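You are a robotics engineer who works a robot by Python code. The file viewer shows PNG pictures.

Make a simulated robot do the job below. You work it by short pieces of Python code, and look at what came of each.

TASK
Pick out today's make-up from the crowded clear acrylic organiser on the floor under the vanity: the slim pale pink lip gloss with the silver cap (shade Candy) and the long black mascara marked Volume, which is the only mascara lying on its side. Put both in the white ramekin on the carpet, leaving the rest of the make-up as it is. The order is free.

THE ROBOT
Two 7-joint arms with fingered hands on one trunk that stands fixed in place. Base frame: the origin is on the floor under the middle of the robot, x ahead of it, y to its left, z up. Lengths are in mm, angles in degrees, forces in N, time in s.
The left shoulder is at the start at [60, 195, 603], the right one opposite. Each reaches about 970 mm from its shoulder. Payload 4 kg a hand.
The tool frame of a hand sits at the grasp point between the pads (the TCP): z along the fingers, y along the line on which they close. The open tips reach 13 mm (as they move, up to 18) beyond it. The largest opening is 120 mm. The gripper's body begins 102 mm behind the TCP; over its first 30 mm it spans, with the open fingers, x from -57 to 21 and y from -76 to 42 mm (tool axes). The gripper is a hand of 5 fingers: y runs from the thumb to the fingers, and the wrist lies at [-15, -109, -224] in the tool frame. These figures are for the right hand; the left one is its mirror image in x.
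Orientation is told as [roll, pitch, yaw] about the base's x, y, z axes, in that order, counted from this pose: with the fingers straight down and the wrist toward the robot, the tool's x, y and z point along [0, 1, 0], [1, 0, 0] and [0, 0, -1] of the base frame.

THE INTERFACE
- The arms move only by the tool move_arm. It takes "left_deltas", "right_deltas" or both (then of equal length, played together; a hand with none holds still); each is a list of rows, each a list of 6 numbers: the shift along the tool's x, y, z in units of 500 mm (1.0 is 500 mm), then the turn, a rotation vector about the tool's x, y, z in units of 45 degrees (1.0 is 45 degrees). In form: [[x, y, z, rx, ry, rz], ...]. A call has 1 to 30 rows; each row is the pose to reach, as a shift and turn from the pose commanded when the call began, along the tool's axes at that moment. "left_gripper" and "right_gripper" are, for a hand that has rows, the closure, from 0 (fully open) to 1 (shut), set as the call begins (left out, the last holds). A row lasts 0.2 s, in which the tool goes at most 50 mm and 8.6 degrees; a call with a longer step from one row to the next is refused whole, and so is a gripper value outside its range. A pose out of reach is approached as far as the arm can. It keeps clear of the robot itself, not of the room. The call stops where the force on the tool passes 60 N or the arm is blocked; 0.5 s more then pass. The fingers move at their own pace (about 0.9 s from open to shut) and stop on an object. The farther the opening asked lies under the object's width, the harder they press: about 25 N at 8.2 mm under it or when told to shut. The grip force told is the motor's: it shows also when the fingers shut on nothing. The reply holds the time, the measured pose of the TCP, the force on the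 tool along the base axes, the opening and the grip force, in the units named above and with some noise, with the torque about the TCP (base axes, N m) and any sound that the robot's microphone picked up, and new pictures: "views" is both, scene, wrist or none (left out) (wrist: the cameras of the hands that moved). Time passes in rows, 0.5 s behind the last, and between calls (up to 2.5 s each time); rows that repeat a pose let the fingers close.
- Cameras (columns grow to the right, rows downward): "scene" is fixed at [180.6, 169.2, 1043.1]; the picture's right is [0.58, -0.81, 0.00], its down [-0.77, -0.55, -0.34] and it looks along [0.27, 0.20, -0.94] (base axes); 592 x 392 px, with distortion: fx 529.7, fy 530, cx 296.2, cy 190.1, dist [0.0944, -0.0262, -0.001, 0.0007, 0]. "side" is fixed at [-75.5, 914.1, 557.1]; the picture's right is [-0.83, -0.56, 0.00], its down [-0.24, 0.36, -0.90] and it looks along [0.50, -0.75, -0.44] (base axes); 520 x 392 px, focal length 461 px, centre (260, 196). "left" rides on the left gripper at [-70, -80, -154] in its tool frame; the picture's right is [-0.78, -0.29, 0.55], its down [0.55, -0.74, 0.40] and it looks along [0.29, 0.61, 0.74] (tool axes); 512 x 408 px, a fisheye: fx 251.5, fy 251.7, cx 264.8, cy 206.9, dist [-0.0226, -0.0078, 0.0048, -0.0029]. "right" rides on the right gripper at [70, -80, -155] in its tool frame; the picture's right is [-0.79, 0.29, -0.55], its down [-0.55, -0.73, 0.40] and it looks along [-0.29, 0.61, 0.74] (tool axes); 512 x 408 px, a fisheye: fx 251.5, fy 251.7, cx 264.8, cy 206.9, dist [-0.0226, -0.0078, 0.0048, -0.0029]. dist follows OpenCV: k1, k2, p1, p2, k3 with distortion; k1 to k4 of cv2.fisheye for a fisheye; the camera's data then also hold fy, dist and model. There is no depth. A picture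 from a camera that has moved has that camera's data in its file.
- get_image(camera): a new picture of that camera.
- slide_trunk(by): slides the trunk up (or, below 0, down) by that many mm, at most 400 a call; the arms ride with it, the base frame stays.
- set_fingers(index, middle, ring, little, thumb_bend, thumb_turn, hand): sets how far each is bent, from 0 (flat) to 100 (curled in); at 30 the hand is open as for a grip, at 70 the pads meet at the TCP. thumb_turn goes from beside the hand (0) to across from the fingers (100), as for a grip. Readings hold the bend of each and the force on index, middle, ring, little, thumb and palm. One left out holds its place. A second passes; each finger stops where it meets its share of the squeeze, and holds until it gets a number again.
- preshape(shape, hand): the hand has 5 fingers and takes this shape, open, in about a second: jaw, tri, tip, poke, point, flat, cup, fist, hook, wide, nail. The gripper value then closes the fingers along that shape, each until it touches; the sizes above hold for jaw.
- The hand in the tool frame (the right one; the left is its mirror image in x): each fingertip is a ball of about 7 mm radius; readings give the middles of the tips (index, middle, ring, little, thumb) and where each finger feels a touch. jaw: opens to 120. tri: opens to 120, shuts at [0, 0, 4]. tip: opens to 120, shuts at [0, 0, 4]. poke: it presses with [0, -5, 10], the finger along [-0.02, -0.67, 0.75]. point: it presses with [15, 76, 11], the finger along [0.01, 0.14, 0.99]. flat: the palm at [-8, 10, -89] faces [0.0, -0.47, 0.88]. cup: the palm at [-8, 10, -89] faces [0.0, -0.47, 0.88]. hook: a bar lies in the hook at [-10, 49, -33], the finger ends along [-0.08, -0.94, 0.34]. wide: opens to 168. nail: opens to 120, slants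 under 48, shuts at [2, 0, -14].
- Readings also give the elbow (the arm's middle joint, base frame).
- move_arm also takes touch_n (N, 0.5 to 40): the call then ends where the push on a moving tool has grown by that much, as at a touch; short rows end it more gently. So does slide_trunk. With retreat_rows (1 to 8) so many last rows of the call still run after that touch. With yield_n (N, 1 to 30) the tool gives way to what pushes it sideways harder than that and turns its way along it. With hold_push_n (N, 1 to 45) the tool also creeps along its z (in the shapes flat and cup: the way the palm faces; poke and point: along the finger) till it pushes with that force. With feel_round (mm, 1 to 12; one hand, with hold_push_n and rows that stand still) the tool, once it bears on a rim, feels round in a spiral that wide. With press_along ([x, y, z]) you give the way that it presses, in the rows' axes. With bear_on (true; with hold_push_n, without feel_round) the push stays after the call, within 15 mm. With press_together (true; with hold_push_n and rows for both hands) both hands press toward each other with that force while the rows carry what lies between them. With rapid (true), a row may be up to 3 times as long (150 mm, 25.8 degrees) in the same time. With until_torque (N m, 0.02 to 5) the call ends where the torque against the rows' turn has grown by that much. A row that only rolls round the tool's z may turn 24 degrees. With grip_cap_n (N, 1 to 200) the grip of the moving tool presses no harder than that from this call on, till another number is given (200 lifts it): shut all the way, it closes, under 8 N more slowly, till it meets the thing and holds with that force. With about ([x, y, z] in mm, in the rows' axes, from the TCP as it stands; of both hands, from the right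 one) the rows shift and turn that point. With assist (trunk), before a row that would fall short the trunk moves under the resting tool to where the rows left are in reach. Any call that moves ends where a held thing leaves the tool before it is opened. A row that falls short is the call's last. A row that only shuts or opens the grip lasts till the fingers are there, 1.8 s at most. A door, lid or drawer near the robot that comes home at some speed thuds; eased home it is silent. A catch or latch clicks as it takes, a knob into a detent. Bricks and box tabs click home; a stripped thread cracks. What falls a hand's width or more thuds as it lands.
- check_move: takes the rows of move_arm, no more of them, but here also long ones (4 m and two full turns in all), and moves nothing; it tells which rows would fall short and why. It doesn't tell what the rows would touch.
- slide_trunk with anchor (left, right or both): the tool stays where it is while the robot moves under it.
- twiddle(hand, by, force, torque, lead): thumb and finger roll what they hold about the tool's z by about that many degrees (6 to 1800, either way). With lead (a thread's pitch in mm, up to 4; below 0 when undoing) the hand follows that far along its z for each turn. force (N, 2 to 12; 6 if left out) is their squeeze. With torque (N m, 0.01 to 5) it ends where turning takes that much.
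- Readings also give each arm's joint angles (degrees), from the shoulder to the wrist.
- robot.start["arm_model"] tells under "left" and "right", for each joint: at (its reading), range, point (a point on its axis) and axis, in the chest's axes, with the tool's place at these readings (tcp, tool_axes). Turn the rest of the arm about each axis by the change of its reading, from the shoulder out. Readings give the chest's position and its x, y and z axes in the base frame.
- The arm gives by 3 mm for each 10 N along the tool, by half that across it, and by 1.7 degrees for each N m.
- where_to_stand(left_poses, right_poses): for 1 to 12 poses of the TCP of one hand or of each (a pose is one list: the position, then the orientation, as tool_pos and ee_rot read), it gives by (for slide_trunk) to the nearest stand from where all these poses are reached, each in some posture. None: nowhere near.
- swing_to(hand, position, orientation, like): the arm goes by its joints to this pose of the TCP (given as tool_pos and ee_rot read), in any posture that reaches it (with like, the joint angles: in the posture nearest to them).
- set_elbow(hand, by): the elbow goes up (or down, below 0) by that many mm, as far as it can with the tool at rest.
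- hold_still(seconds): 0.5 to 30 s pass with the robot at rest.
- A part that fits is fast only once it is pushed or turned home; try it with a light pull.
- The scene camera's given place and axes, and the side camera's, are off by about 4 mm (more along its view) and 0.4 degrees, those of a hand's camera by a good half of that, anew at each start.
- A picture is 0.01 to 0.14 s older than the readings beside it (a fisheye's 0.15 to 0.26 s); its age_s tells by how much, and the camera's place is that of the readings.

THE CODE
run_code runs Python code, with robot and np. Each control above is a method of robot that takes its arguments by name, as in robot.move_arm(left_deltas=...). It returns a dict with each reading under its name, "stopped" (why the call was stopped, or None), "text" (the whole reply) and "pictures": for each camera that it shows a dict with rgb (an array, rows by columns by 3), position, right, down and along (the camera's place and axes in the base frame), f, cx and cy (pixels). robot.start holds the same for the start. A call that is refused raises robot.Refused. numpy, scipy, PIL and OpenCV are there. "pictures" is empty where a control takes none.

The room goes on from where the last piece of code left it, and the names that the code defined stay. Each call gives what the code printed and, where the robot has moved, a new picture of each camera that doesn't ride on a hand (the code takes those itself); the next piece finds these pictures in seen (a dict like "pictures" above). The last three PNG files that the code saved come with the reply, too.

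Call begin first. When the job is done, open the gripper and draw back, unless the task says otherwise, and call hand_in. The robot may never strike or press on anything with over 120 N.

Request:
begin()

```text
The code runs in /workdir/runs/start0.
t: 0.0
left_tool_pos: [301.4, 440.8, 252.8]
left_ee_rot: [0.0, 0.1, 0.0]
left_force: [0.6, 0.3, -0.7]
left_moment: [-0.01, 0.01, -0.03]
left_grip_width: 119.9
left_grasp_force: 0.1
left_shape: jaw
left_bend: [30.0, 30.0, 30.0, 30.0, 30.0, 97.0]
left_finger forces: [0.0, 0.0, 0.0, 0.0, 0.0, 0.0]
left_fingertips: [[-5.7, 67.2, 5.3], [10.8, 67.3, 5.5], [27.6, 68.2, -0.5], [42.7, 68.0, -17.8], [-0.5, -67.2, 1.9]]
left_joint angles: [96.7, 28.1, 45.6, 142.4, -11.4, -18.2, -55.8]
left_elbow: [65.6, 473.2, 817.8]
right_tool_pos: [578.8, 83.7, 303.3]
right_ee_rot: [-0.1, 0.1, 0.0]
right_force: [-0.1, -0.2, 0.0]
right_moment: [-0.01, 0.05, -0.01]
right_grip_width: 119.7
right_grasp_force: 0.0
right_shape: jaw
right_bend: [30.0, 30.0, 30.0, 30.0, 30.0, 97.0]
right_finger forces: [0.0, 0.0, 0.0, 0.0, 0.0, 0.1]
right_fingertips: [[5.7, 66.7, 4.4], [-11.1, 67.6, 4.8], [-28.1, 68.3, 0.2], [-42.9, 69.4, -18.5], [0.1, -67.5, 1.9]]
right_joint angles: [-26.7, 56.9, 1.8, 93.8, 90.7, -32.8, -78.9]
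right_elbow: [342.3, -117.8, 802.9]
trunk travel left (down, up): [-25.0, 565.0]
chest position: [1.4, 1.3, 602.3]
chest axes: [[1.0, 0.0004, -0.0014], [-0.0004, 1.0, -0.0016], [0.0014, 0.0016, 1.0]]
at 0 s; pictures: scene, side
```

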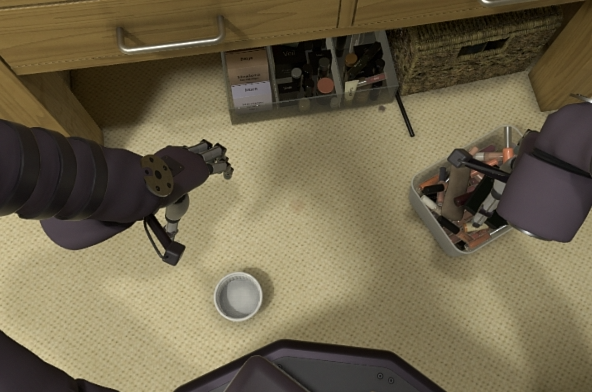

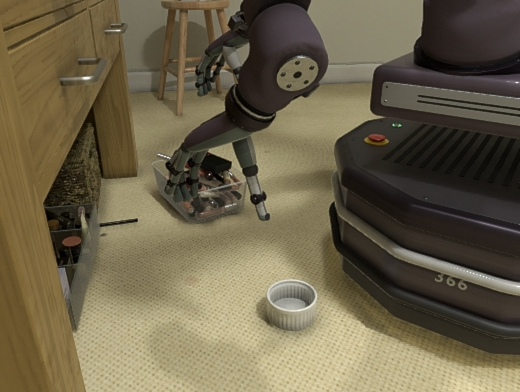

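```python
from PIL import Image
import cv2
print(robot.start.keys())
print(robot.start["arm_model"])
P={}
for c in ["scene","side","left","right"]:
    r=robot.get_image(camera=c)
    p=r["pictures"][c]; P[c]=p
    print(c,{k:v for k,v in p.items() if k!='rgb'})
def save(p,name,scale=2,box=None):
    im=Image.fromarray(p["rgb"] if isinstance(p,dict) else p)
    if box: im=im.crop(box)
    im=im.resize((int(im.width*scale),int(im.height*scale)),Image.LANCZOS); im.save(name)
save(P["scene"],"a.png",5,(200,0,440,150))
save(P["left"],"b.png",2)
save(P["right"],"c.png",2)
```

```text
dict_keys(['stopped', 'text', 't', 'left_tool_pos', 'left_ee_rot', 'left_force', 'left_moment', 'left_grip_width', 'left_grasp_force', 'left_shape', 'left_bend', 'left_finger forces', 'left_fingertips', 'left_joint angles', 'left_elbow', 'right_tool_pos', 'right_ee_rot', 'right_force', 'right_moment', 'right_grip_width', 'right_grasp_force', 'right_shape', 'right_bend', 'right_finger forces', 'right_fingertips', 'right_joint angles', 'right_elbow', 'trunk travel left (down, up)', 'chest position', 'chest axes', 'pictures', 'arm_model'])
{'left': {'at': [96.7, 28.12, 45.56, 142.37, -11.38, -18.17, -55.84], 'range': [[-129.0, 129.0], [-84.0, 118.0], [-147.0, 147.0], [2.0, 147.0], [-164.0, 164.0], [-115.0, 115.0], [-172.0, 172.0]], 'point': [[59.4, 137.0, -155.5], [59.1, 193.7, 0.7], [53.2, 272.0, 71.4], [63.5, 475.2, 215.8], [130.3, 479.4, 117.1], [191.8, 454.4, -123.0], [234.0, 454.5, -178.9]], 'axis': [[-0.0013, 0.3414, 0.9399], [-0.9933, -0.1096, 0.0384], [0.0559, -0.7411, -0.6691], [-0.7682, 0.3962, -0.503], [-0.4337, 0.256, 0.864], [-0.6602, 0.5623, -0.498], [-0.6033, -0.0019, 0.7975]], 'slides': [False, False, False, False, False, False, False], 'tcp': [300.8, 439.9, -346.6], 'tool_axes': [[-0.0004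, 1.0, 0.0021], [1.0, 0.0004, 0.0018], [0.0018, 0.0021, -1.0]]}, 'right': {'at': [-26.69, 56.88, 1.82, 93.79, 90.67, -32.78, -78.92], 'range': [[-129.0, 129.0], [-84.0, 118.0], [-147.0, 147.0], [2.0, 147.0], [-164.0, 164.0], [-115.0, 115.0], [-172.0, 172.0]], 'point': [[59.4, -138.3, -156.0], [59.1, -195.6, 0.1], [138.1, -178.1, 68.1], [340.3, -116.9, 200.8], [417.6, -49.0, 140.4], [468.8, 66.8, -74.2], [511.1, 67.0, -130.0]], 'axis': [[0.0013, 0.3444, -0.9389], [-0.4497, 0.8388, 0.307], [0.7474, 0.1651, 0.6436], [-0.465, 0.8219, 0.3291], [0.4241, 0.5331, -0.7321], [0.7825, 0.1912, 0.5925], [0.6034, 0.0019, -0.7975]], 'slides': [False, False, False, False, False, False, False], 'tcp': [577.9, 82.4, -297.6], 'tool_axes': [[-0.0003, 1.0, 0.0022], [1.0, 0.0003, 0.0019], [0.0019, 0.0022, -1.0]]}}
scene {'position': array([ 180.6,  169.2, 1043.1]), 'right': array([ 0.583 , -0.8125,  0.    ]), 'down': array([-0.765 , -0.5489, -0.337 ]), 'along': array([ 0.2738,  0.1964, -0.9415]), 'f': 529.7, 'cx': 296.2, 'cy': 190.1, 'fy': 530.0, 'dist': array([ 0.0944, -0.0262, -0.001 ,  0.0007,  0.    ]), 'model': 'radial', 'age_s': 0.032}
side {'position': array([-75.5, 914.1, 557.1]), 'right': array([-0.8296, -0.5584,  0.    ]), 'down': array([-0.2445,  0.3632, -0.8991]), 'along': array([ 0.502 , -0.7459, -0.4378]), 'f': 460.7, 'cx': 260.0, 'cy': 196.0, 'age_s': 0.045}
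left {'position': array([222. , 370.8, 408.8]), 'right': array([-0.2903, -0.7856, -0.5465]), 'down': array([-0.7354,  0.5485, -0.3979]), 'along': array([ 0.6124,  0.2864, -0.7369]), 'f': 251.5, 'cx': 264.8, 'cy': 206.9, 'fy': 251.7, 'dist': array([-0.0226, -0.0078,  0.0048, -0.0029]), 'model': 'fisheye', 'age_s': 0.163}
right {'position': array([497.9, 152.6, 457.9]), 'right': array([ 0.2939, -0.783 ,  0.5481]), 'down': array([-0.7345, -0.552 , -0.3947]), 'along': array([ 0.6117, -0.2867, -0.7374]), 'f': 251.5, 'cx': 264.8, 'cy': 206.9, 'fy': 251.7, 'dist': array([-0.0226, -0.0078,  0.0048, -0.0029]), 'model': 'fisheye', 'age_s': 0.213}
at 0 s; pictures: a.png, b.png, c.png
```

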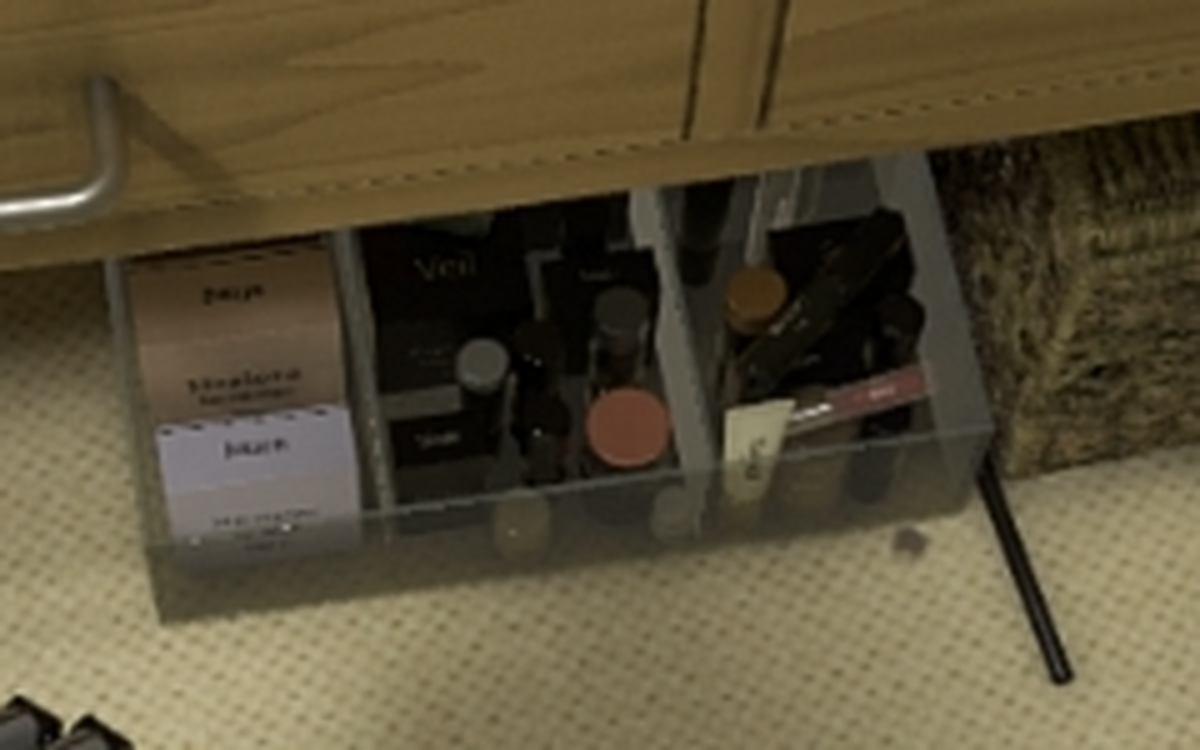

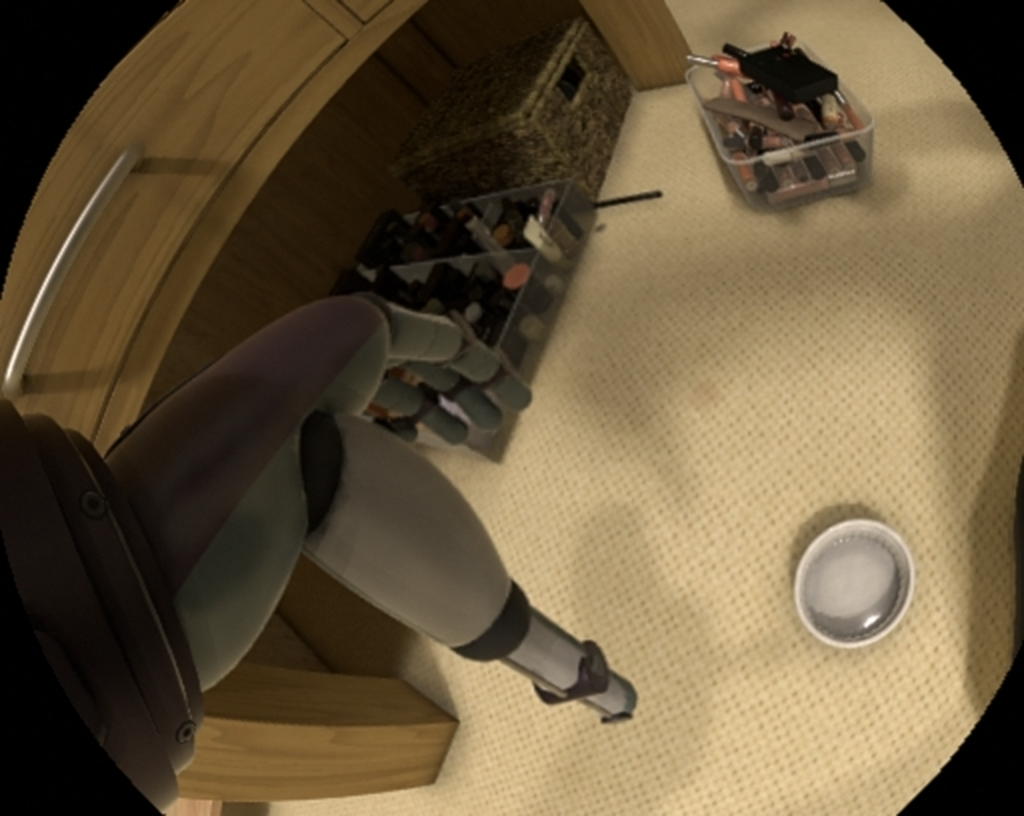

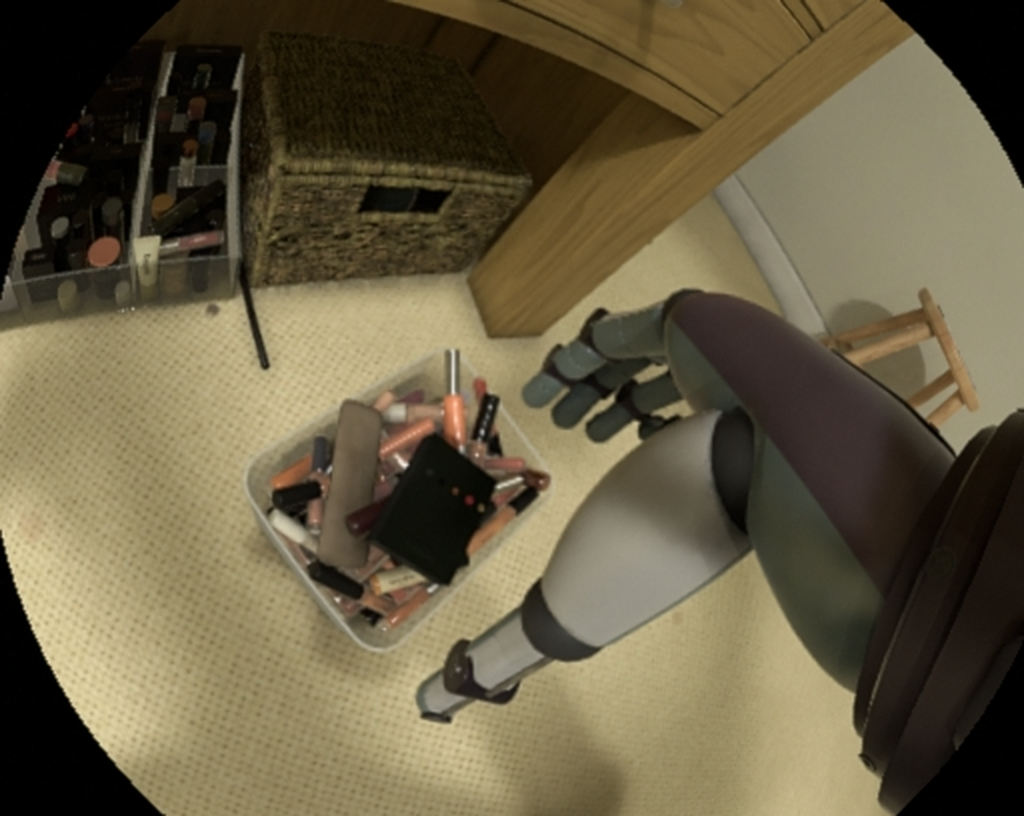

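```python
from scipy.spatial.transform import Rotation as Rot
np.set_printoptions(precision=1,suppress=True,linewidth=160)
def ray(p,u,v):
    K=np.array([[p['f'],0,p['cx']],[0,p.get('fy',p['f']),p['cy']],[0,0,1.]])
    pt=np.array([[[u,v]]],float)
    m=p.get('model')
    if m=='fisheye': n=cv2.fisheye.undistortPoints(pt,K,np.array(p['dist'],float))[0,0]
    elif m=='radial': n=cv2.undistortPoints(pt,K,np.array(p['dist'],float))[0,0]
    else: n=np.array([(u-p['cx'])/p['f'],(v-p['cy'])/p['f']])
    d=n[0]*np.array(p['right'])+n[1]*np.array(p['down'])+np.array(p['along'])
    return np.array(p['position'],float),d/np.linalg.norm(d)
def onz(p,u,v,z=0):
    o,d=ray(p,u,v); return o+d*(z-o[2])/d[2]
def proj(p,X):
    X=np.atleast_2d(np.array(X,float))-np.array(p['position'])
    c=np.stack([X@p['right'],X@p['down'],X@p['along']],1)
    f,fy=p['f'],p.get('fy',p['f'])
    m=p.get('model')
    if m=='fisheye':
        r=np.hypot(c[:,0],c[:,1]); th=np.arctan2(r,c[:,2]); k=p['dist']
        td=th*(1+k[0]*th**2+k[1]*th**4+k[2]*th**6+k[3]*th**8)
        s=td/np.maximum(r,1e-9); return np.stack([p['cx']+f*c[:,0]*s,p['cy']+fy*c[:,1]*s],1)
    x=c[:,0]/c[:,2]; y=c[:,1]/c[:,2]
    if m=='radial':
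        k1,k2,p1,p2,k3=p['dist']; r2=x*x+y*y; g=1+k1*r2+k2*r2**2+k3*r2**3
        x,y=x*g+2*p1*x*y+p2*(r2+2*x*x), y*g+p1*(r2+2*y*y)+2*p2*x*y
    return np.stack([p['cx']+f*x,p['cy']+fy*y],1)
def tri(obs):
    A=np.zeros((3,3));b=np.zeros(3);R=[]
    for p,u,v in obs:
        o,d=ray(p,u,v);M=np.eye(3)-np.outer(d,d);A+=M;b+=M@o;R.append((o,M))
    X=np.linalg.solve(A,b)
    return X,np.array([np.linalg.norm(M@(X-o)) for o,M in R])
S,D,L,Rr=P['scene'],P['side'],P['left'],P['right']
def sc(u,v): return (S,200+u/5-0.4,v/5-0.4)
print('org front left floor',onz(*sc(160,620)),'front right floor',onz(*sc(975,510)))
print('org front right top',tri([sc(990,428),(Rr,240/2,258/2),(L,573/2,181/2)]))
print('gloss pink end',tri([sc(925,378),(Rr,222/2,238/2),(L,551/2,192/2)]))
print('pink cap',tri([sc(627,427),(Rr,104/2,252/2),(L,516/2,276/2)]))
print('orange cap',tri([sc(755,294),(Rr,163/2,205/2),(L,503/2,232/2)]))
print('pencil end',tri([sc(1062,680),(Rr,266/2,366/2),(L,661/2,194/2),(D,137,220)]))
print('ramekin rim',tri([(S,238.5,296),(L,855/2,583/2),(D,291.5,296)]))
print('handle', tri([(S,122,51),(D,62,81)]), tri([(S,222,38),(D,102,61)]))
print('leg',onz(Rr,490/2,336/2),onz(Rr,538/2,334/2),onz(Rr,468/2,278/2), onz(L,458/2,720/2), onz(L,435/2,783/2))
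save(D,"a.png",2.5)
save(S,"b.png",2.5)
save(Rr,"c.png",7,(0,50,150,180))
```

```text
org front left floor [526.9 591.2   0. ] front right floor [779.3 331.1   0. ]
org front right top (array([773.4, 335. ,  69.4]), array([1.9, 1.7, 0.7]))
gloss pink end (array([777. , 366.7,  72.7]), array([3.4, 2.1, 1.7]))
pink cap (array([690. , 458.9,  63.2]), array([2.6, 2.4, 1.1]))
orange cap (array([765.9, 446.3,  75.8]), array([3.8, 2.6, 2.4]))
pencil end (array([729.5, 255.5,   5.5]), array([1.3, 1.1, 2.3, 3.4]))
ramekin rim (array([240.3, 341.4,  44.7]), array([2.4, 2.7, 2.4]))
handle (array([387.3, 603.5, 441.8]), array([10.9, 10.9])) (array([468.8, 496. , 447.2]), array([1., 1.]))
leg [945.4  64.7   0. ] [1003.4    6.9    0. ] [1009.9  130.3    0. ] [282.5 726.1   0. ] [219.  784.2   0. ]
at 0 s; pictures: a.png, b.png, c.png
```

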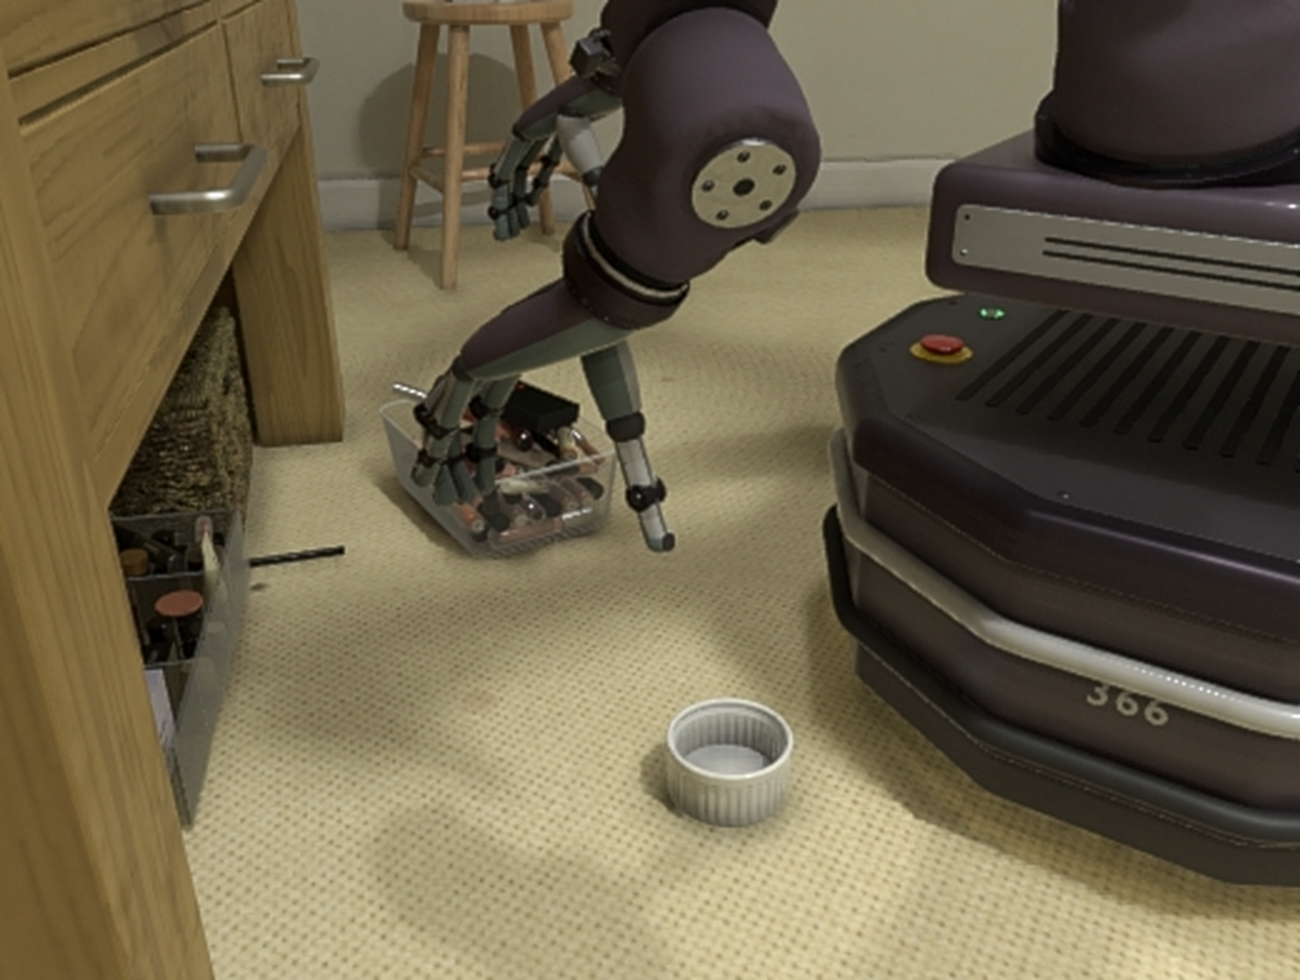

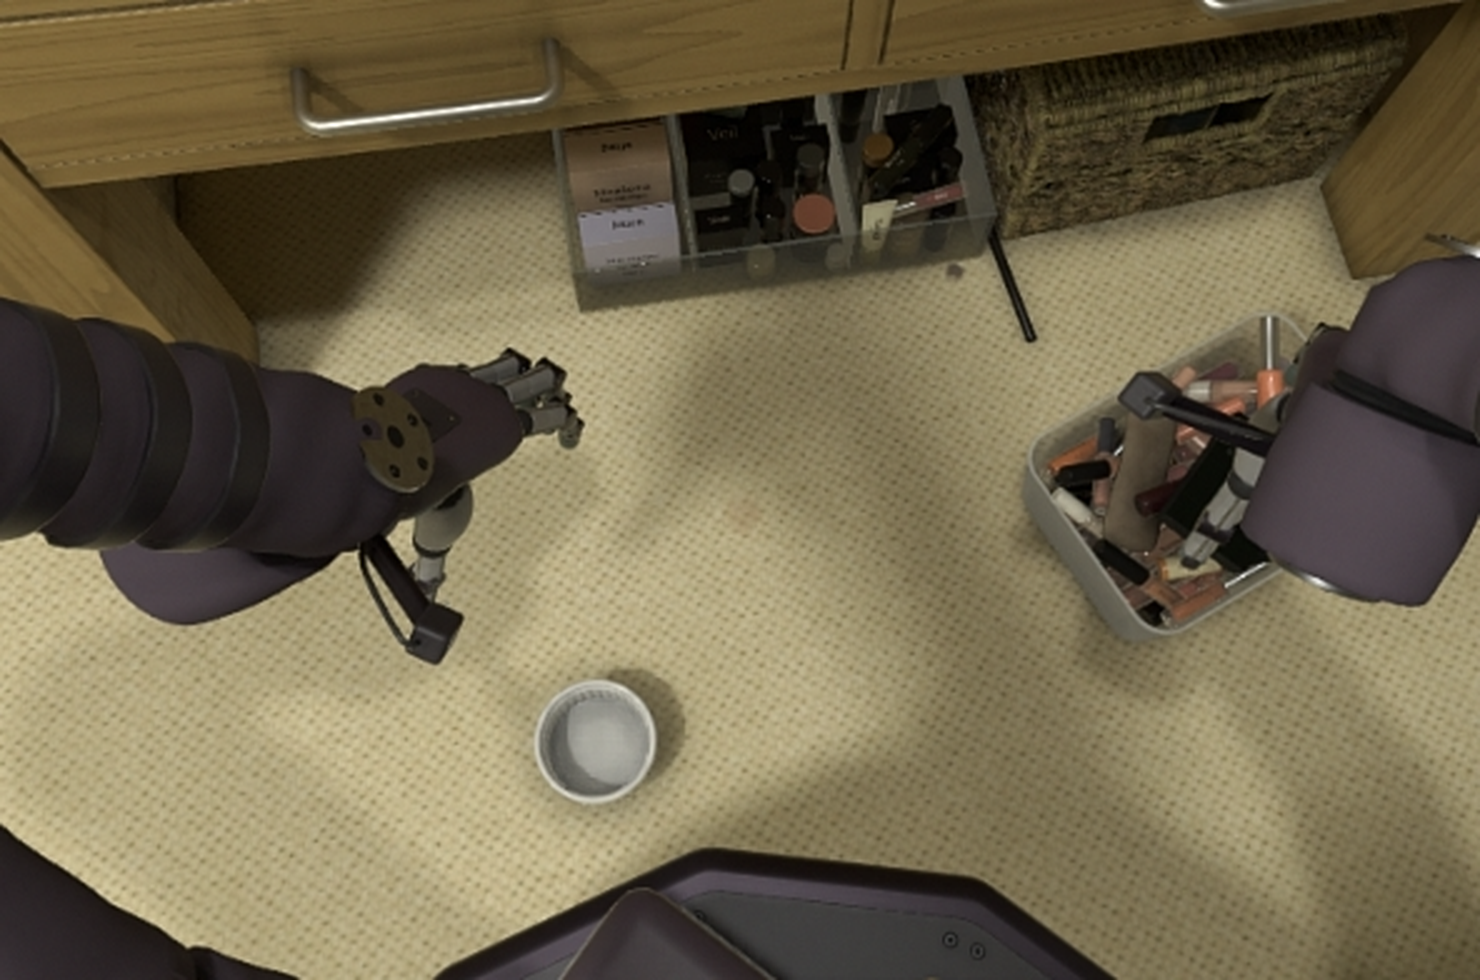

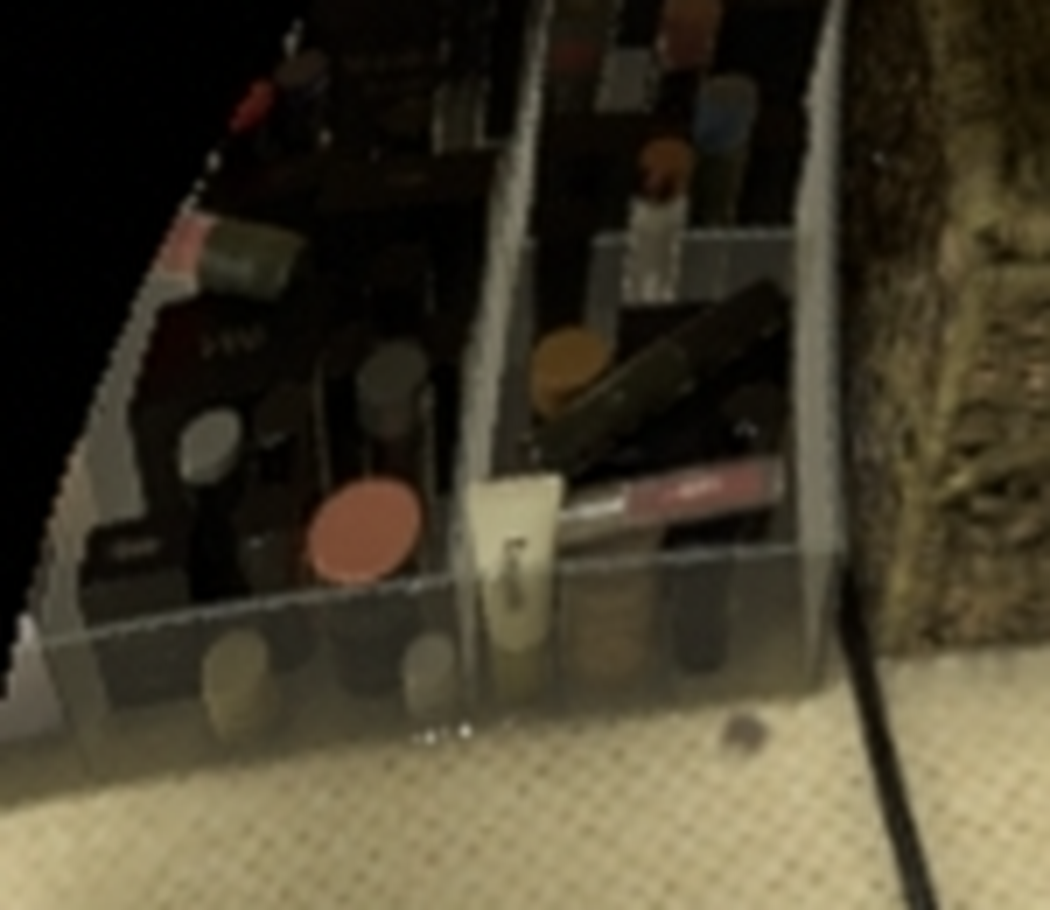

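```python
s2=np.sqrt(.5)
Av=np.array([s2,-s2,0]);Nv=np.array([s2,s2,0]);Zv=np.array([0,0,1.])
V=np.stack([Av,Nv,Zv],1)  # vanity frame: a (right), n (inward), z
def toV(X): return np.array(X)@V
def frV(x): return V@np.array(x,float)
def onn(p,u,v,n):
    o,d=ray(p,u,v); return toV(o+d*(n-o@Nv)/(d@Nv))
for n in (713,720):
    print(n,[onn(S,u/2.5,v/2.5,n) for u,v in [(45,187),(560,128),(960,76),(1470,3)]])
    print([onn(Rr,u/2,v/2,n) for u,v in [(703,130),(550,50),(420,7)]])
    print([onn(D,u/2.5,v/2.5,n) for u,v in [(107,513),(300,135)]])
print(toV(tri([(S,45/2.5,187/2.5),(D,107/2.5,513/2.5)])[0]),tri([(S,45/2.5,187/2.5),(D,107/2.5,513/2.5)])[1])
print(toV(tri([(Rr,703/2,130/2),(D,300/2.5,135/2.5)])[0]),tri([(Rr,703/2,130/2),(D,300/2.5,135/2.5)])[1])
for X in ([526.9,591.2,0],[779.3,331.1,0],[773.4,335,69.4],[777,366.7,72.7],[765.9,446.3,75.8],[240.3,341.4,44.7],[468.8,496,447],[945.4,64.7,0],[282.5,726.1,0],[60,195,603],[60,-195,603]): print(toV(X))
print('tub',[toV(onz(Rr,u/2,v/2,90)) for u,v in [(247,480),(450,350),(550,485),(380,650)]])
print('basket',toV(tri([(Rr,278/2,170/2),(L,528/2,125/2),(S,1030/2.5,105/2.5)])[0]), toV(onz(Rr,255/2,287/2)))
```

```text
713 [array([-310. ,  713. ,  381.3]), array([-22.4, 713. , 375.8]), array([217.4, 713. , 370.8]), array([528.4, 713. , 363.5])]
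[array([618.5, 713. , 369.1]), array([437.9, 713. , 371.1]), array([348.1, 713. , 370.3])]
[array([-303.3,  713. ,  369.7]), array([589.3, 713. , 364.1])]
720 [array([-314.7,  720. ,  371.3]), array([-22.9, 720. , 365.7]), array([220.5, 720. , 360.7]), array([536.3, 720. , 353.3])]
[array([628.9, 720. , 366.6]), array([443.3, 720. , 368.7]), array([351. , 720. , 367.9])]
[array([-280.2,  720. ,  358.8]), array([664.4, 720. , 352.8])]
[-311.9  713.   375.6] [3.2 3.2]
[624.6 716.9 363.2] [4.4 4.4]
[-45.5 790.6   0. ]
[316.9 785.2   0. ]
[310.  783.8  69.4]
[290.1 808.7  72.7]
[226.  857.2  75.8]
[-71.5 411.3  44.7]
[-19.2 682.2 447. ]
[622.7 714.2   0. ]
[-313.7  713.2    0. ]
[-95.5 180.3 603. ]
[180.3 -95.5 603. ]
tub [array([285.2, 560.9,  90. ]), array([495.7, 651.1,  90. ]), array([553.3, 501. ,  90. ]), array([345.5, 415.8,  90. ])]
basket [334.8 817.6 154.1] [335.4 796.9  -0. ]
at 0 s; pictures: none, as the robot has not moved
```

```python
R0=np.array([[0,1,0],[1,0,0],[0,0,-1.]]).T
def rpy2R(e): return Rot.from_euler('xyz',e,degrees=True).as_matrix()@R0
def R2rpy(R): return Rot.from_matrix(R@R0.T).as_euler('xyz',degrees=True)
AM=robot.start['arm_model']
last=dict(robot.start)
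def upd(r):
    global last
    for k,v in r.items():
        if k!='pictures': last[k]=v
    return r
def pose(h): return np.array(last[h+'_tool_pos'],float),rpy2R(last[h+'_ee_rot'])
def fk(h,q,chest=None):
    m=AM[h]; 
    C=np.array(last['chest position']) if chest is None else np.array(chest)
    T=np.eye(3);t=np.zeros(3);pts=[]
    for i in range(7):
        p=np.array(m['point'][i]);ax=np.array(m['axis'][i]);ax=ax/np.linalg.norm(ax)
        pts.append(T@p+t)
        Ri=Rot.from_rotvec(ax*np.radians(q[i]-m['at'][i])).as_matrix()
        t=T@(p-Ri@p)+t;T=T@Ri
    tcp=T@np.array(m['tcp'])+t;R=T@np.array(m['tool_axes']).T
    return tcp+C,R,np.array(pts)+C
def rows_to(h,pos,R,step=35,ang=7,n=None,start=None):
    p0,Rc=pose(h) if start is None else start
    d=Rc.T@(np.array(pos)-p0);rv=np.degrees(Rot.from_matrix(Rc.T@R).as_rotvec())
    if n is None: n=int(max(1,np.ceil(np.linalg.norm(d)/step),np.ceil(np.linalg.norm(rv)/ang)))
    return [[float(x) for x in np.r_[d*k/n/500,rv*k/n/45]] for k in range(1,n+1)]
def show(h='left'):
    p,R=pose(h)
    print(h,'V',toV(p),'rpy',np.array(last[h+'_ee_rot']),'F',np.array(last[h+'_force']),'w',last[h+'_grip_width'],'gf',last[h+'_grasp_force'],'ff',last[h+'_finger forces'],'stop',last.get('stopped'))
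def go(h,pos,R,step=35,ang=7,**kw):
    rows=rows_to(h,pos,R,step,ang)
    assert len(rows)<=30,len(rows)
    r=upd(robot.move_arm(**{h+'_deltas':rows},**kw)); show(h); return r
def pic(c): return robot.get_image(camera=c)['pictures'][c]
print(fk('left',last['left_joint angles']))
for sh in ['tip','nail']:
    r=upd(robot.preshape(shape=sh,hand='left')); print(sh,r['left_fingertips'],r['left_bend'],r['left_grip_width'])
    for g in (0.6,0.75,0.9):
        r=upd(robot.move_arm(left_deltas=[[0]*6]*3,left_gripper=g)); print(g,r['left_fingertips'],r['left_bend'],r['left_grip_width'])
        if g==0.75:
            a=pic('side');b=pic('left')
            im=Image.new('RGB',(1700,816));im.paste(Image.fromarray(a['rgb']).crop((130,60,330,260)).resize((800,800),Image.LANCZOS),(0,0));im.paste(Image.fromarray(b['rgb']).crop((0,0,450,408)).resize((900,816),Image.LANCZOS),(800,0));im.save(sh+'.png')
print(r['text'])
```

```text
(array([302.5, 441. , 255.9]), array([[-0.,  1.,  0.],
       [ 1.,  0.,  0.],
       [ 0.,  0., -1.]]), array([[ 60.8, 138.3, 446.8],
       [ 60.5, 195. , 603. ],
       [ 54.6, 273.3, 673.7],
       [ 64.9, 476.4, 818.2],
       [131.8, 480.6, 719.5],
       [193.3, 455.5, 479.4],
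       [235.6, 455.6, 423.6]]))
tip [[-0.7, 67.1, 5.5], [8.2, -7.1, -53.0], [24.2, -10.3, -59.9], [37.3, -12.2, -66.5], [0.4, -67.3, 0.4]] [30.0, 91.0, 92.0, 92.0, 30.0, 97.0] 120.0
0.6 [[-0.4, 31.0, 5.3], [8.7, -7.1, -54.7], [24.3, -10.3, -64.9], [37.1, -10.8, -72.7], [0.6, -32.5, 3.2]] [54.0, 93.0, 95.0, 96.0, 54.0, 100.0] 48.1
0.75 [[0.5, 21.3, 5.5], [8.1, -6.8, -56.1], [23.8, -10.1, -65.0], [37.1, -10.8, -72.7], [0.2, -22.9, 4.2]] [60.0, 93.0, 95.0, 96.0, 60.0, 100.0] 29.6
0.9 [[-0.3, 12.9, 5.6], [8.2, -8.2, -55.5], [23.8, -10.1, -65.0], [37.0, -9.7, -72.9], [-1.2, -13.4, 3.8]] [65.0, 93.0, 95.0, 96.0, 67.0, 100.0] 10.4
nail [[-0.3, 66.8, 5.5], [8.0, -6.8, -55.5], [23.8, -10.1, -65.0], [37.0, -9.7, -72.9], [0.5, -65.1, 2.0]] [30.0, 93.0, 95.0, 96.0, 35.0, 97.0] 112.6
0.6 [[-0.3, 31.1, -13.4], [8.0, -6.8, -55.5], [24.2, -9.4, -67.0], [37.0, -9.7, -72.9], [0.5, -30.6, -13.6]] [61.0, 93.0, 95.0, 96.0, 43.0, 100.0] 48.0
0.75 [[-0.6, 22.1, -13.0], [8.0, -6.8, -55.5], [24.1, -9.2, -65.1], [36.1, -10.8, -73.4], [-0.7, -22.7, -12.9]] [70.0, 93.0, 95.0, 96.0, 48.0, 100.0] 29.8
0.9 [[-3.2, 13.0, -12.9], [8.5, -7.7, -56.3], [24.6, -10.1, -66.5], [37.4, -11.1, -74.9], [-1.4, -13.7, -14.4]] [72.0, 93.0, 95.0, 96.0, 54.0, 100.0] 12.2
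t: 13.1
left_tool_pos: [300.9, 441.2, 255.3]
left_ee_rot: [0.0, 0.1, 0.0]
left_force: [0.3, -0.6, 0.0]
left_mean force: [-0.14, 0.09, 0.27]
left_moment: [-0.03, 0.01, -0.01]
left_grip_width: 12.2
left_grasp_force: 0.0
left_shape: nail
left_bend: [72.0, 93.0, 95.0, 96.0, 54.0, 100.0]
left_finger forces: [0.0, 0.0, 0.0, 0.0, 0.1, 0.1]
left_fingertips: [[-3.2, 13.0, -12.9], [8.5, -7.7, -56.3], [24.6, -10.1, -66.5], [37.4, -11.1, -74.9], [-1.4, -13.7, -14.4]]
left_joint angles: [96.9, 27.9, 45.7, 142.4, -11.4, -18.0, -55.6]
left_elbow: [62.2, 476.4, 819.1]
right_tool_pos: [578.8, 83.5, 303.6]
right_ee_rot: [-0.1, 0.1, 0.0]
right_force: [-1.1, 0.2, -0.7]
right_mean force: [-0.07, -0.06, 0.1]
right_moment: [-0.01, -0.02, 0.01]
right_grip_width: 119.7
right_grasp_force: 0.0
right_shape: jaw
right_bend: [30.0, 30.0, 30.0, 30.0, 30.0, 97.0]
right_finger forces: [0.0, 0.0, 0.1, 0.0, 0.0, 0.0]
right_fingertips: [[5.7, 66.7, 4.4], [-11.1, 67.6, 4.8], [-28.1, 68.3, 0.2], [-42.9, 69.4, -18.5], [0.1, -67.5, 1.9]]
right_joint angles: [-26.6, 56.9, 1.9, 93.8, 90.8, -32.8, -79.2]
right_elbow: [342.7, -114.7, 803.5]
left joints allow a turn about the tool's z of: [230.0, -360.0]
trunk travel left (down, up): [-25.0, 565.0]
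chest position: [1.4, 1.3, 602.3]
chest axes: [[1.0, 0.0, -0.0014], [0.0, 1.0, -0.0016], [0.0014, 0.0016, 1.0]]
at 13 s; pictures: scene, side, tip.png, nail.png
```

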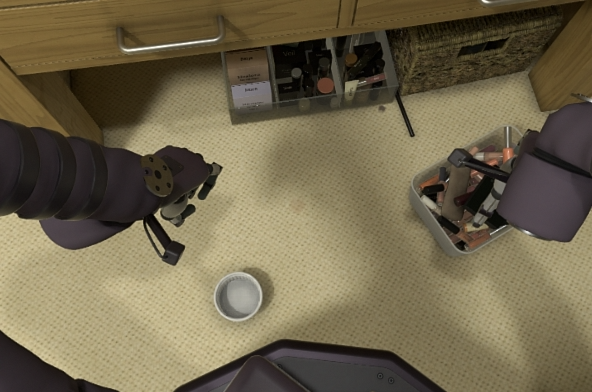

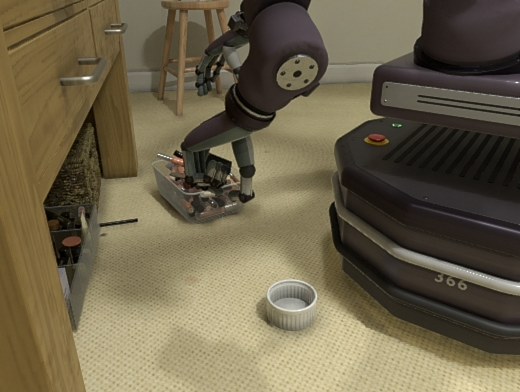

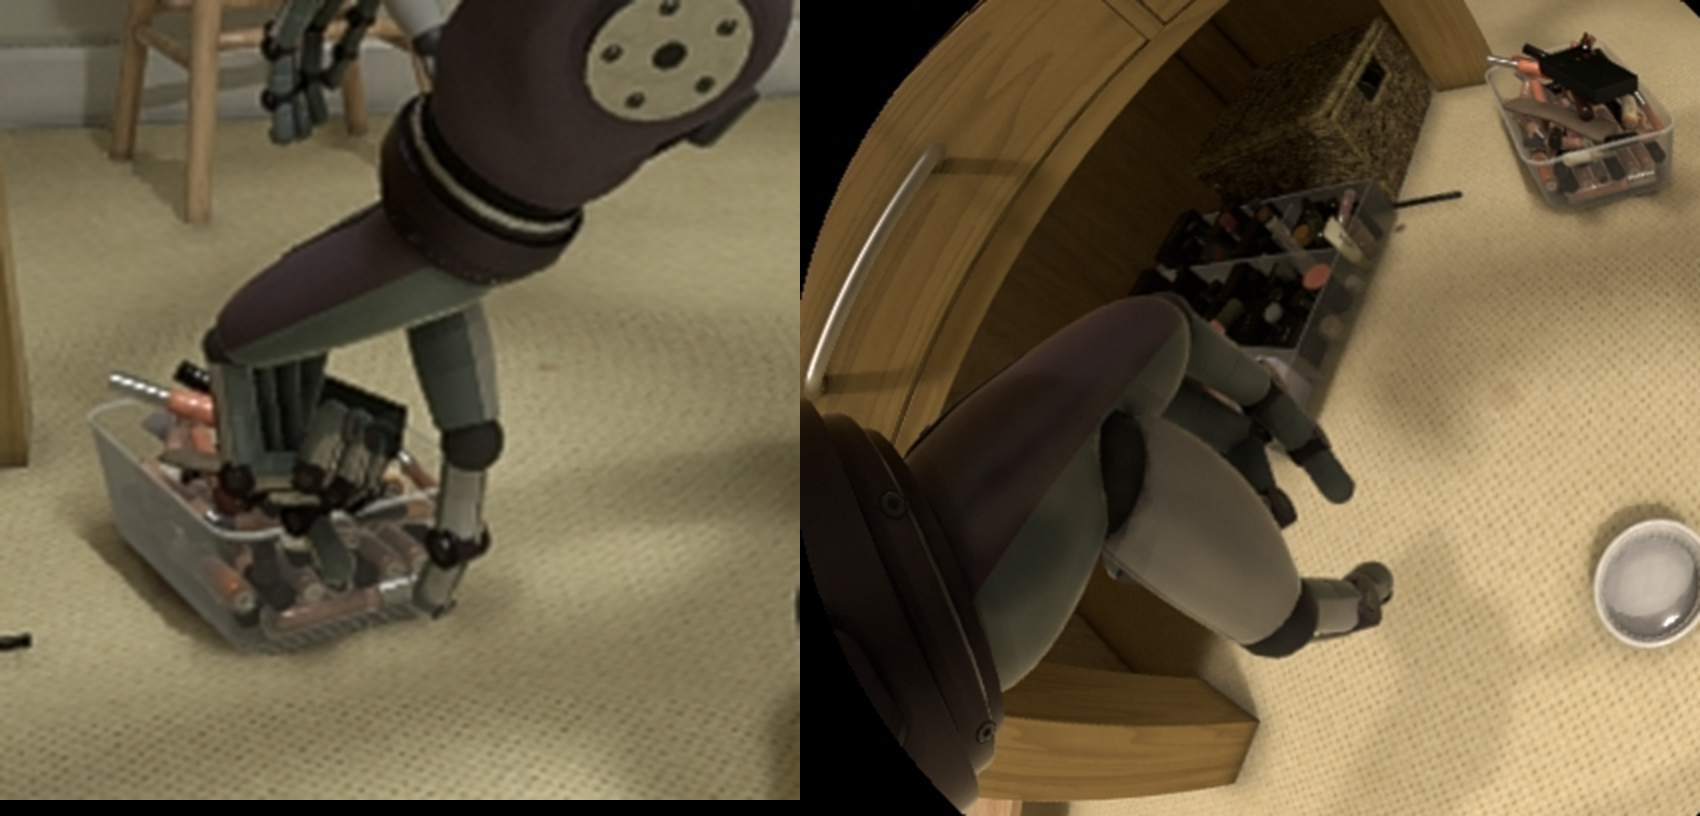

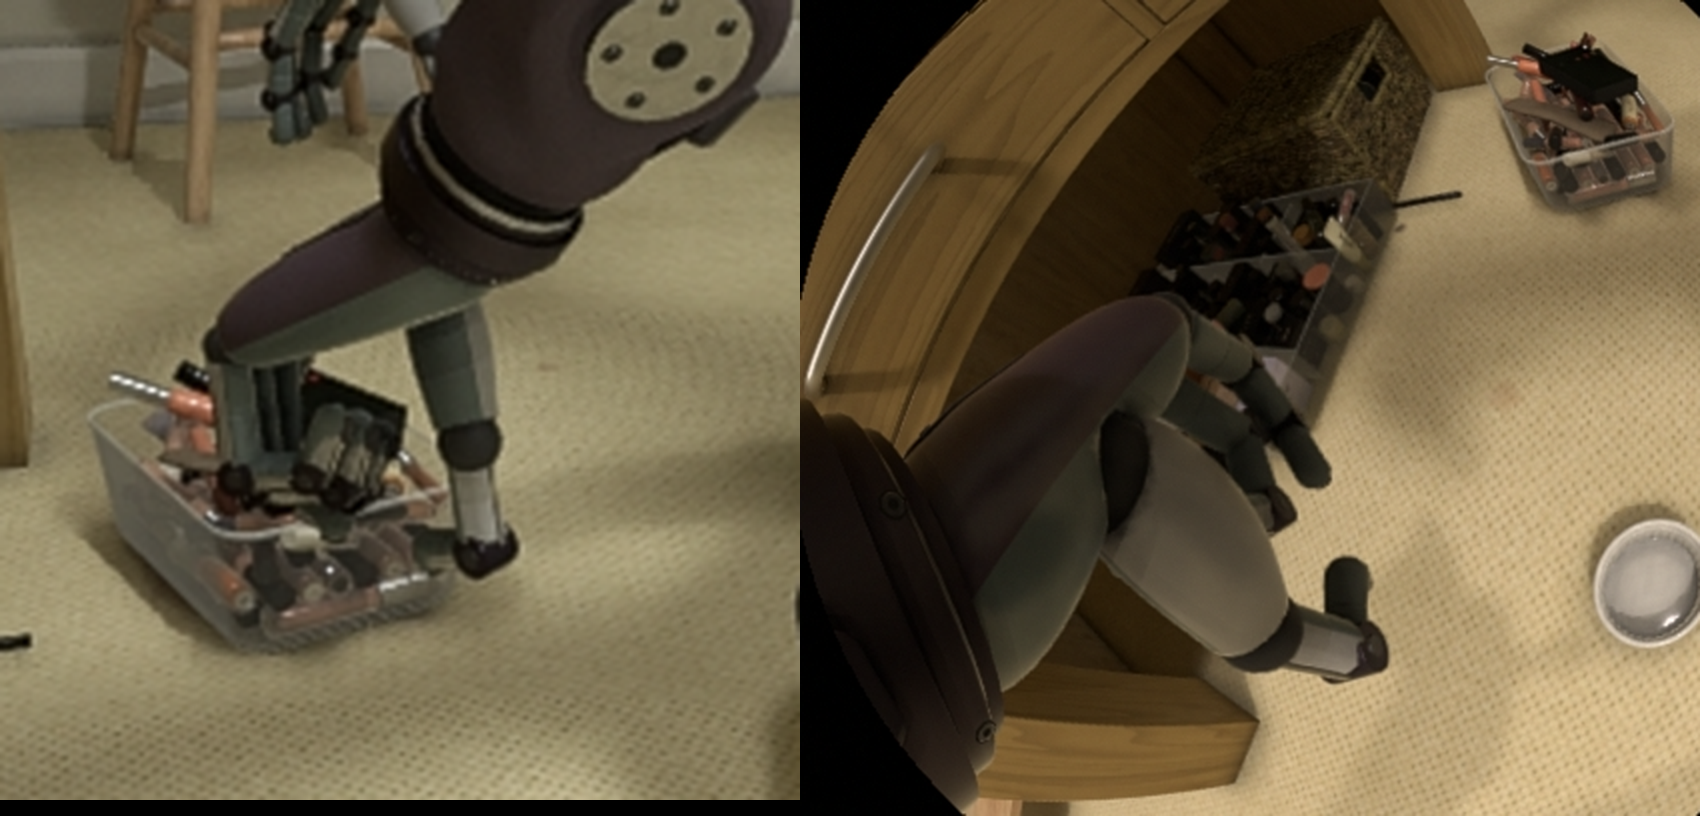

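```python
r=upd(robot.preshape(shape='tip',hand='left'))
r=upd(robot.move_arm(left_deltas=[[0]*6]*3,left_gripper=0.75))
p,R=pose('right')
go('right',frV([500,360,330]),R)
def arm(h='left'):
    t,R,pts=fk(h,last[h+'_joint angles']); print(' elbow',toV(pts[3]),'wrist',toV(pts[5]),'q',np.array(last[h+'_joint angles']),'chest',last['chest position'][2])
arm('right')
WL=np.array([15,-109,-224.]);CL=np.array([-70,-80,-154.])
def info(v,e):
    R=rpy2R(e);p=frV(v);w=p+R@WL
    print(v,e,'wrist',toV(w),'d',np.linalg.norm(w-np.array([60,195,578])).round(),'cam',toV(p+R@CL))
for v,e in [([50,600,230],[0,-15,35]),([180,720,190],[0,-20,45]),([200,830,160],[0,-25,45]),([265,810,70],[0,-15,45]),([265,810,70],[0,-25,45]),([265,865,75],[0,-15,80]),([265,865,75],[-25,-15,80]),([265,865,75],[-35,-15,80])]:
    info(v,e)
    print(robot.check_move(left_deltas=rows_to('left',frV(v),rpy2R(e),n=10))['text'])
```

```text
right V [499.1 358.9 327.9] rpy [-0.1  0.1  0. ] F [ 0.2 -0.4 -0.3] w 119.8 gf 0.0 ff [0.0, 0.1, 0.0, 0.0, 0.0, 0.0] stop None
 elbow [385.9  69.4 839.8] wrist [434.5 271.7 552.3] q [-12.4  42.9  -5.  103.2  85.  -18.6 -87.7] chest 602.3
[50, 600, 230] [0, -15, 35] wrist [  6.9 441.8 418.2] d 323.0 cam [ 98.6 472.5 358. ]
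every row is in reach
left fingertips at the last pose, as now bent (base frame): [[478.0, 401.0, 231.0], [437.0, 382.0, 282.0], [424.0, 392.0, 291.0], [414.0, 402.0, 297.0], [443.0, 376.0, 220.0]]
[180, 720, 190] [0, -20, 45] wrist [165.  541.  363.2] d 494.0 cam [250.  592.2 307.4]
every row is in reach
left fingertips at the last pose, as now bent (base frame): [[653.0, 397.0, 193.0], [612.0, 368.0, 240.0], [597.0, 375.0, 249.0], [586.0, 382.0, 255.0], [623.0, 367.0, 178.0]]
[200, 830, 160] [0, -25, 45] wrist [185.  636.5 316.9] d 596.0 cam [270.  692.4 265.8]
every row is in reach
left fingertips at the last pose, as now bent (base frame): [[744.0, 460.0, 165.0], [701.0, 429.0, 207.0], [686.0, 436.0, 216.0], [674.0, 442.0, 222.0], [715.0, 431.0, 147.0]]
[265, 810, 70] [0, -15, 45] wrist [250.  646.7 258.2] d 663.0 cam [335.  692.9 198. ]
every row is in reach
left fingertips at the last pose, as now bent (base frame): [[777.0, 401.0, 71.0], [739.0, 375.0, 122.0], [725.0, 383.0, 131.0], [714.0, 390.0, 138.0], [746.0, 370.0, 60.0]]
[265, 810, 70] [0, -25, 45] wrist [250.  616.5 226.9] d 658.0 cam [335.  672.4 175.8]
every row is in reach
left fingertips at the last pose, as now bent (base frame): [[776.0, 400.0, 75.0], [733.0, 369.0, 118.0], [718.0, 376.0, 126.0], [706.0, 382.0, 132.0], [747.0, 371.0, 57.0]]
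[265, 865, 75] [0, -15, 80] wrist [346.4 722.7 263.2] d 767.0 cam [389.5 809.2 203. ]
left hand would fall short: row 10 (row 10: the arm is stretched; short by 53.0 mm and 8.0 degrees; no clear posture reaches the last pose from here; with assist the robot looks for a place from which the rows are in reach)
left fingertips at the last pose, as now bent (base frame): [[803.0, 446.0, 76.0], [788.0, 403.0, 127.0], [771.0, 402.0, 136.0], [758.0, 401.0, 143.0], [796.0, 403.0, 65.0]]
[265, 865, 75] [-25, -15, 80] wrist [265.9 675.  236.8] d 701.0 cam [333.1 764.9 217.7]
every row is in reach
left fingertips at the last pose, as now bent (base frame): [[806.0, 445.0, 77.0], [766.0, 409.0, 119.0], [747.0, 410.0, 121.0], [732.0, 412.0, 121.0], [798.0, 402.0, 66.0]]
[265, 865, 75] [-35, -15, 80] wrist [236.  660.9 215.7] d 687.0 cam [308.6 748.7 214.9]
every row is in reach
left fingertips at the last pose, as now bent (base frame): [[806.0, 445.0, 77.0], [758.0, 412.0, 113.0], [739.0, 414.0, 112.0], [725.0, 416.0, 110.0], [798.0, 402.0, 66.0]]
at 19 s; pictures: scene, side
```

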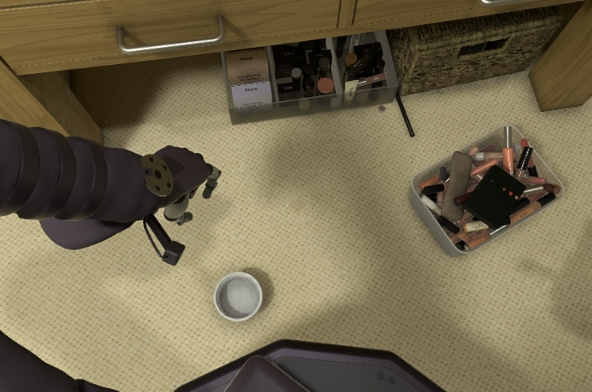

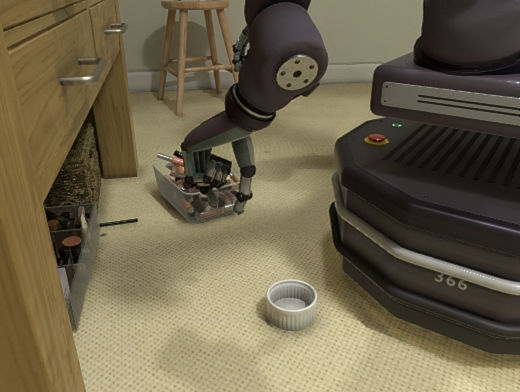

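```python
REF={'scene':seen['scene'],'side':seen['side']}
go('left',frV([50,580,220]),rpy2R([0,-15,35]));arm()
go('left',frV([180,700,180]),rpy2R([0,-20,45]));arm()
robot.hold_still(seconds=0.5)
L1=pic('left');save(L1,'a.png',2.5)
```

```text
left V [ 48.9 579.6 217.9] rpy [  0.  -15.1  35. ] F [-0.2  0.3  0.8] w 30.8 gf 0.0 ff [0.0, 0.0, 0.0, 0.0, 0.0, 0.0] stop None
 elbow [-228.5  500.5  669. ] wrist [  5.5 420.8 408.2] q [ 69.6  56.5  45.6 135.2  18.5 -74.5 -56. ] chest 601.5
left V [180.7 700.6 184. ] rpy [  0.  -19.7  45.2] F [0.2 0.2 0.3] w 30.8 gf 0.0 ff [0.0, 0.0, 0.0, 0.0, 0.1, 0.1] stop None
 elbow [-112.7  534.   585. ] wrist [166.6 522.3 360.1] q [ 51.7  74.8  47.9  99.7  24.7 -77.1 -63.2] chest 607.0
at 23 s; pictures: scene, side, a.png
```

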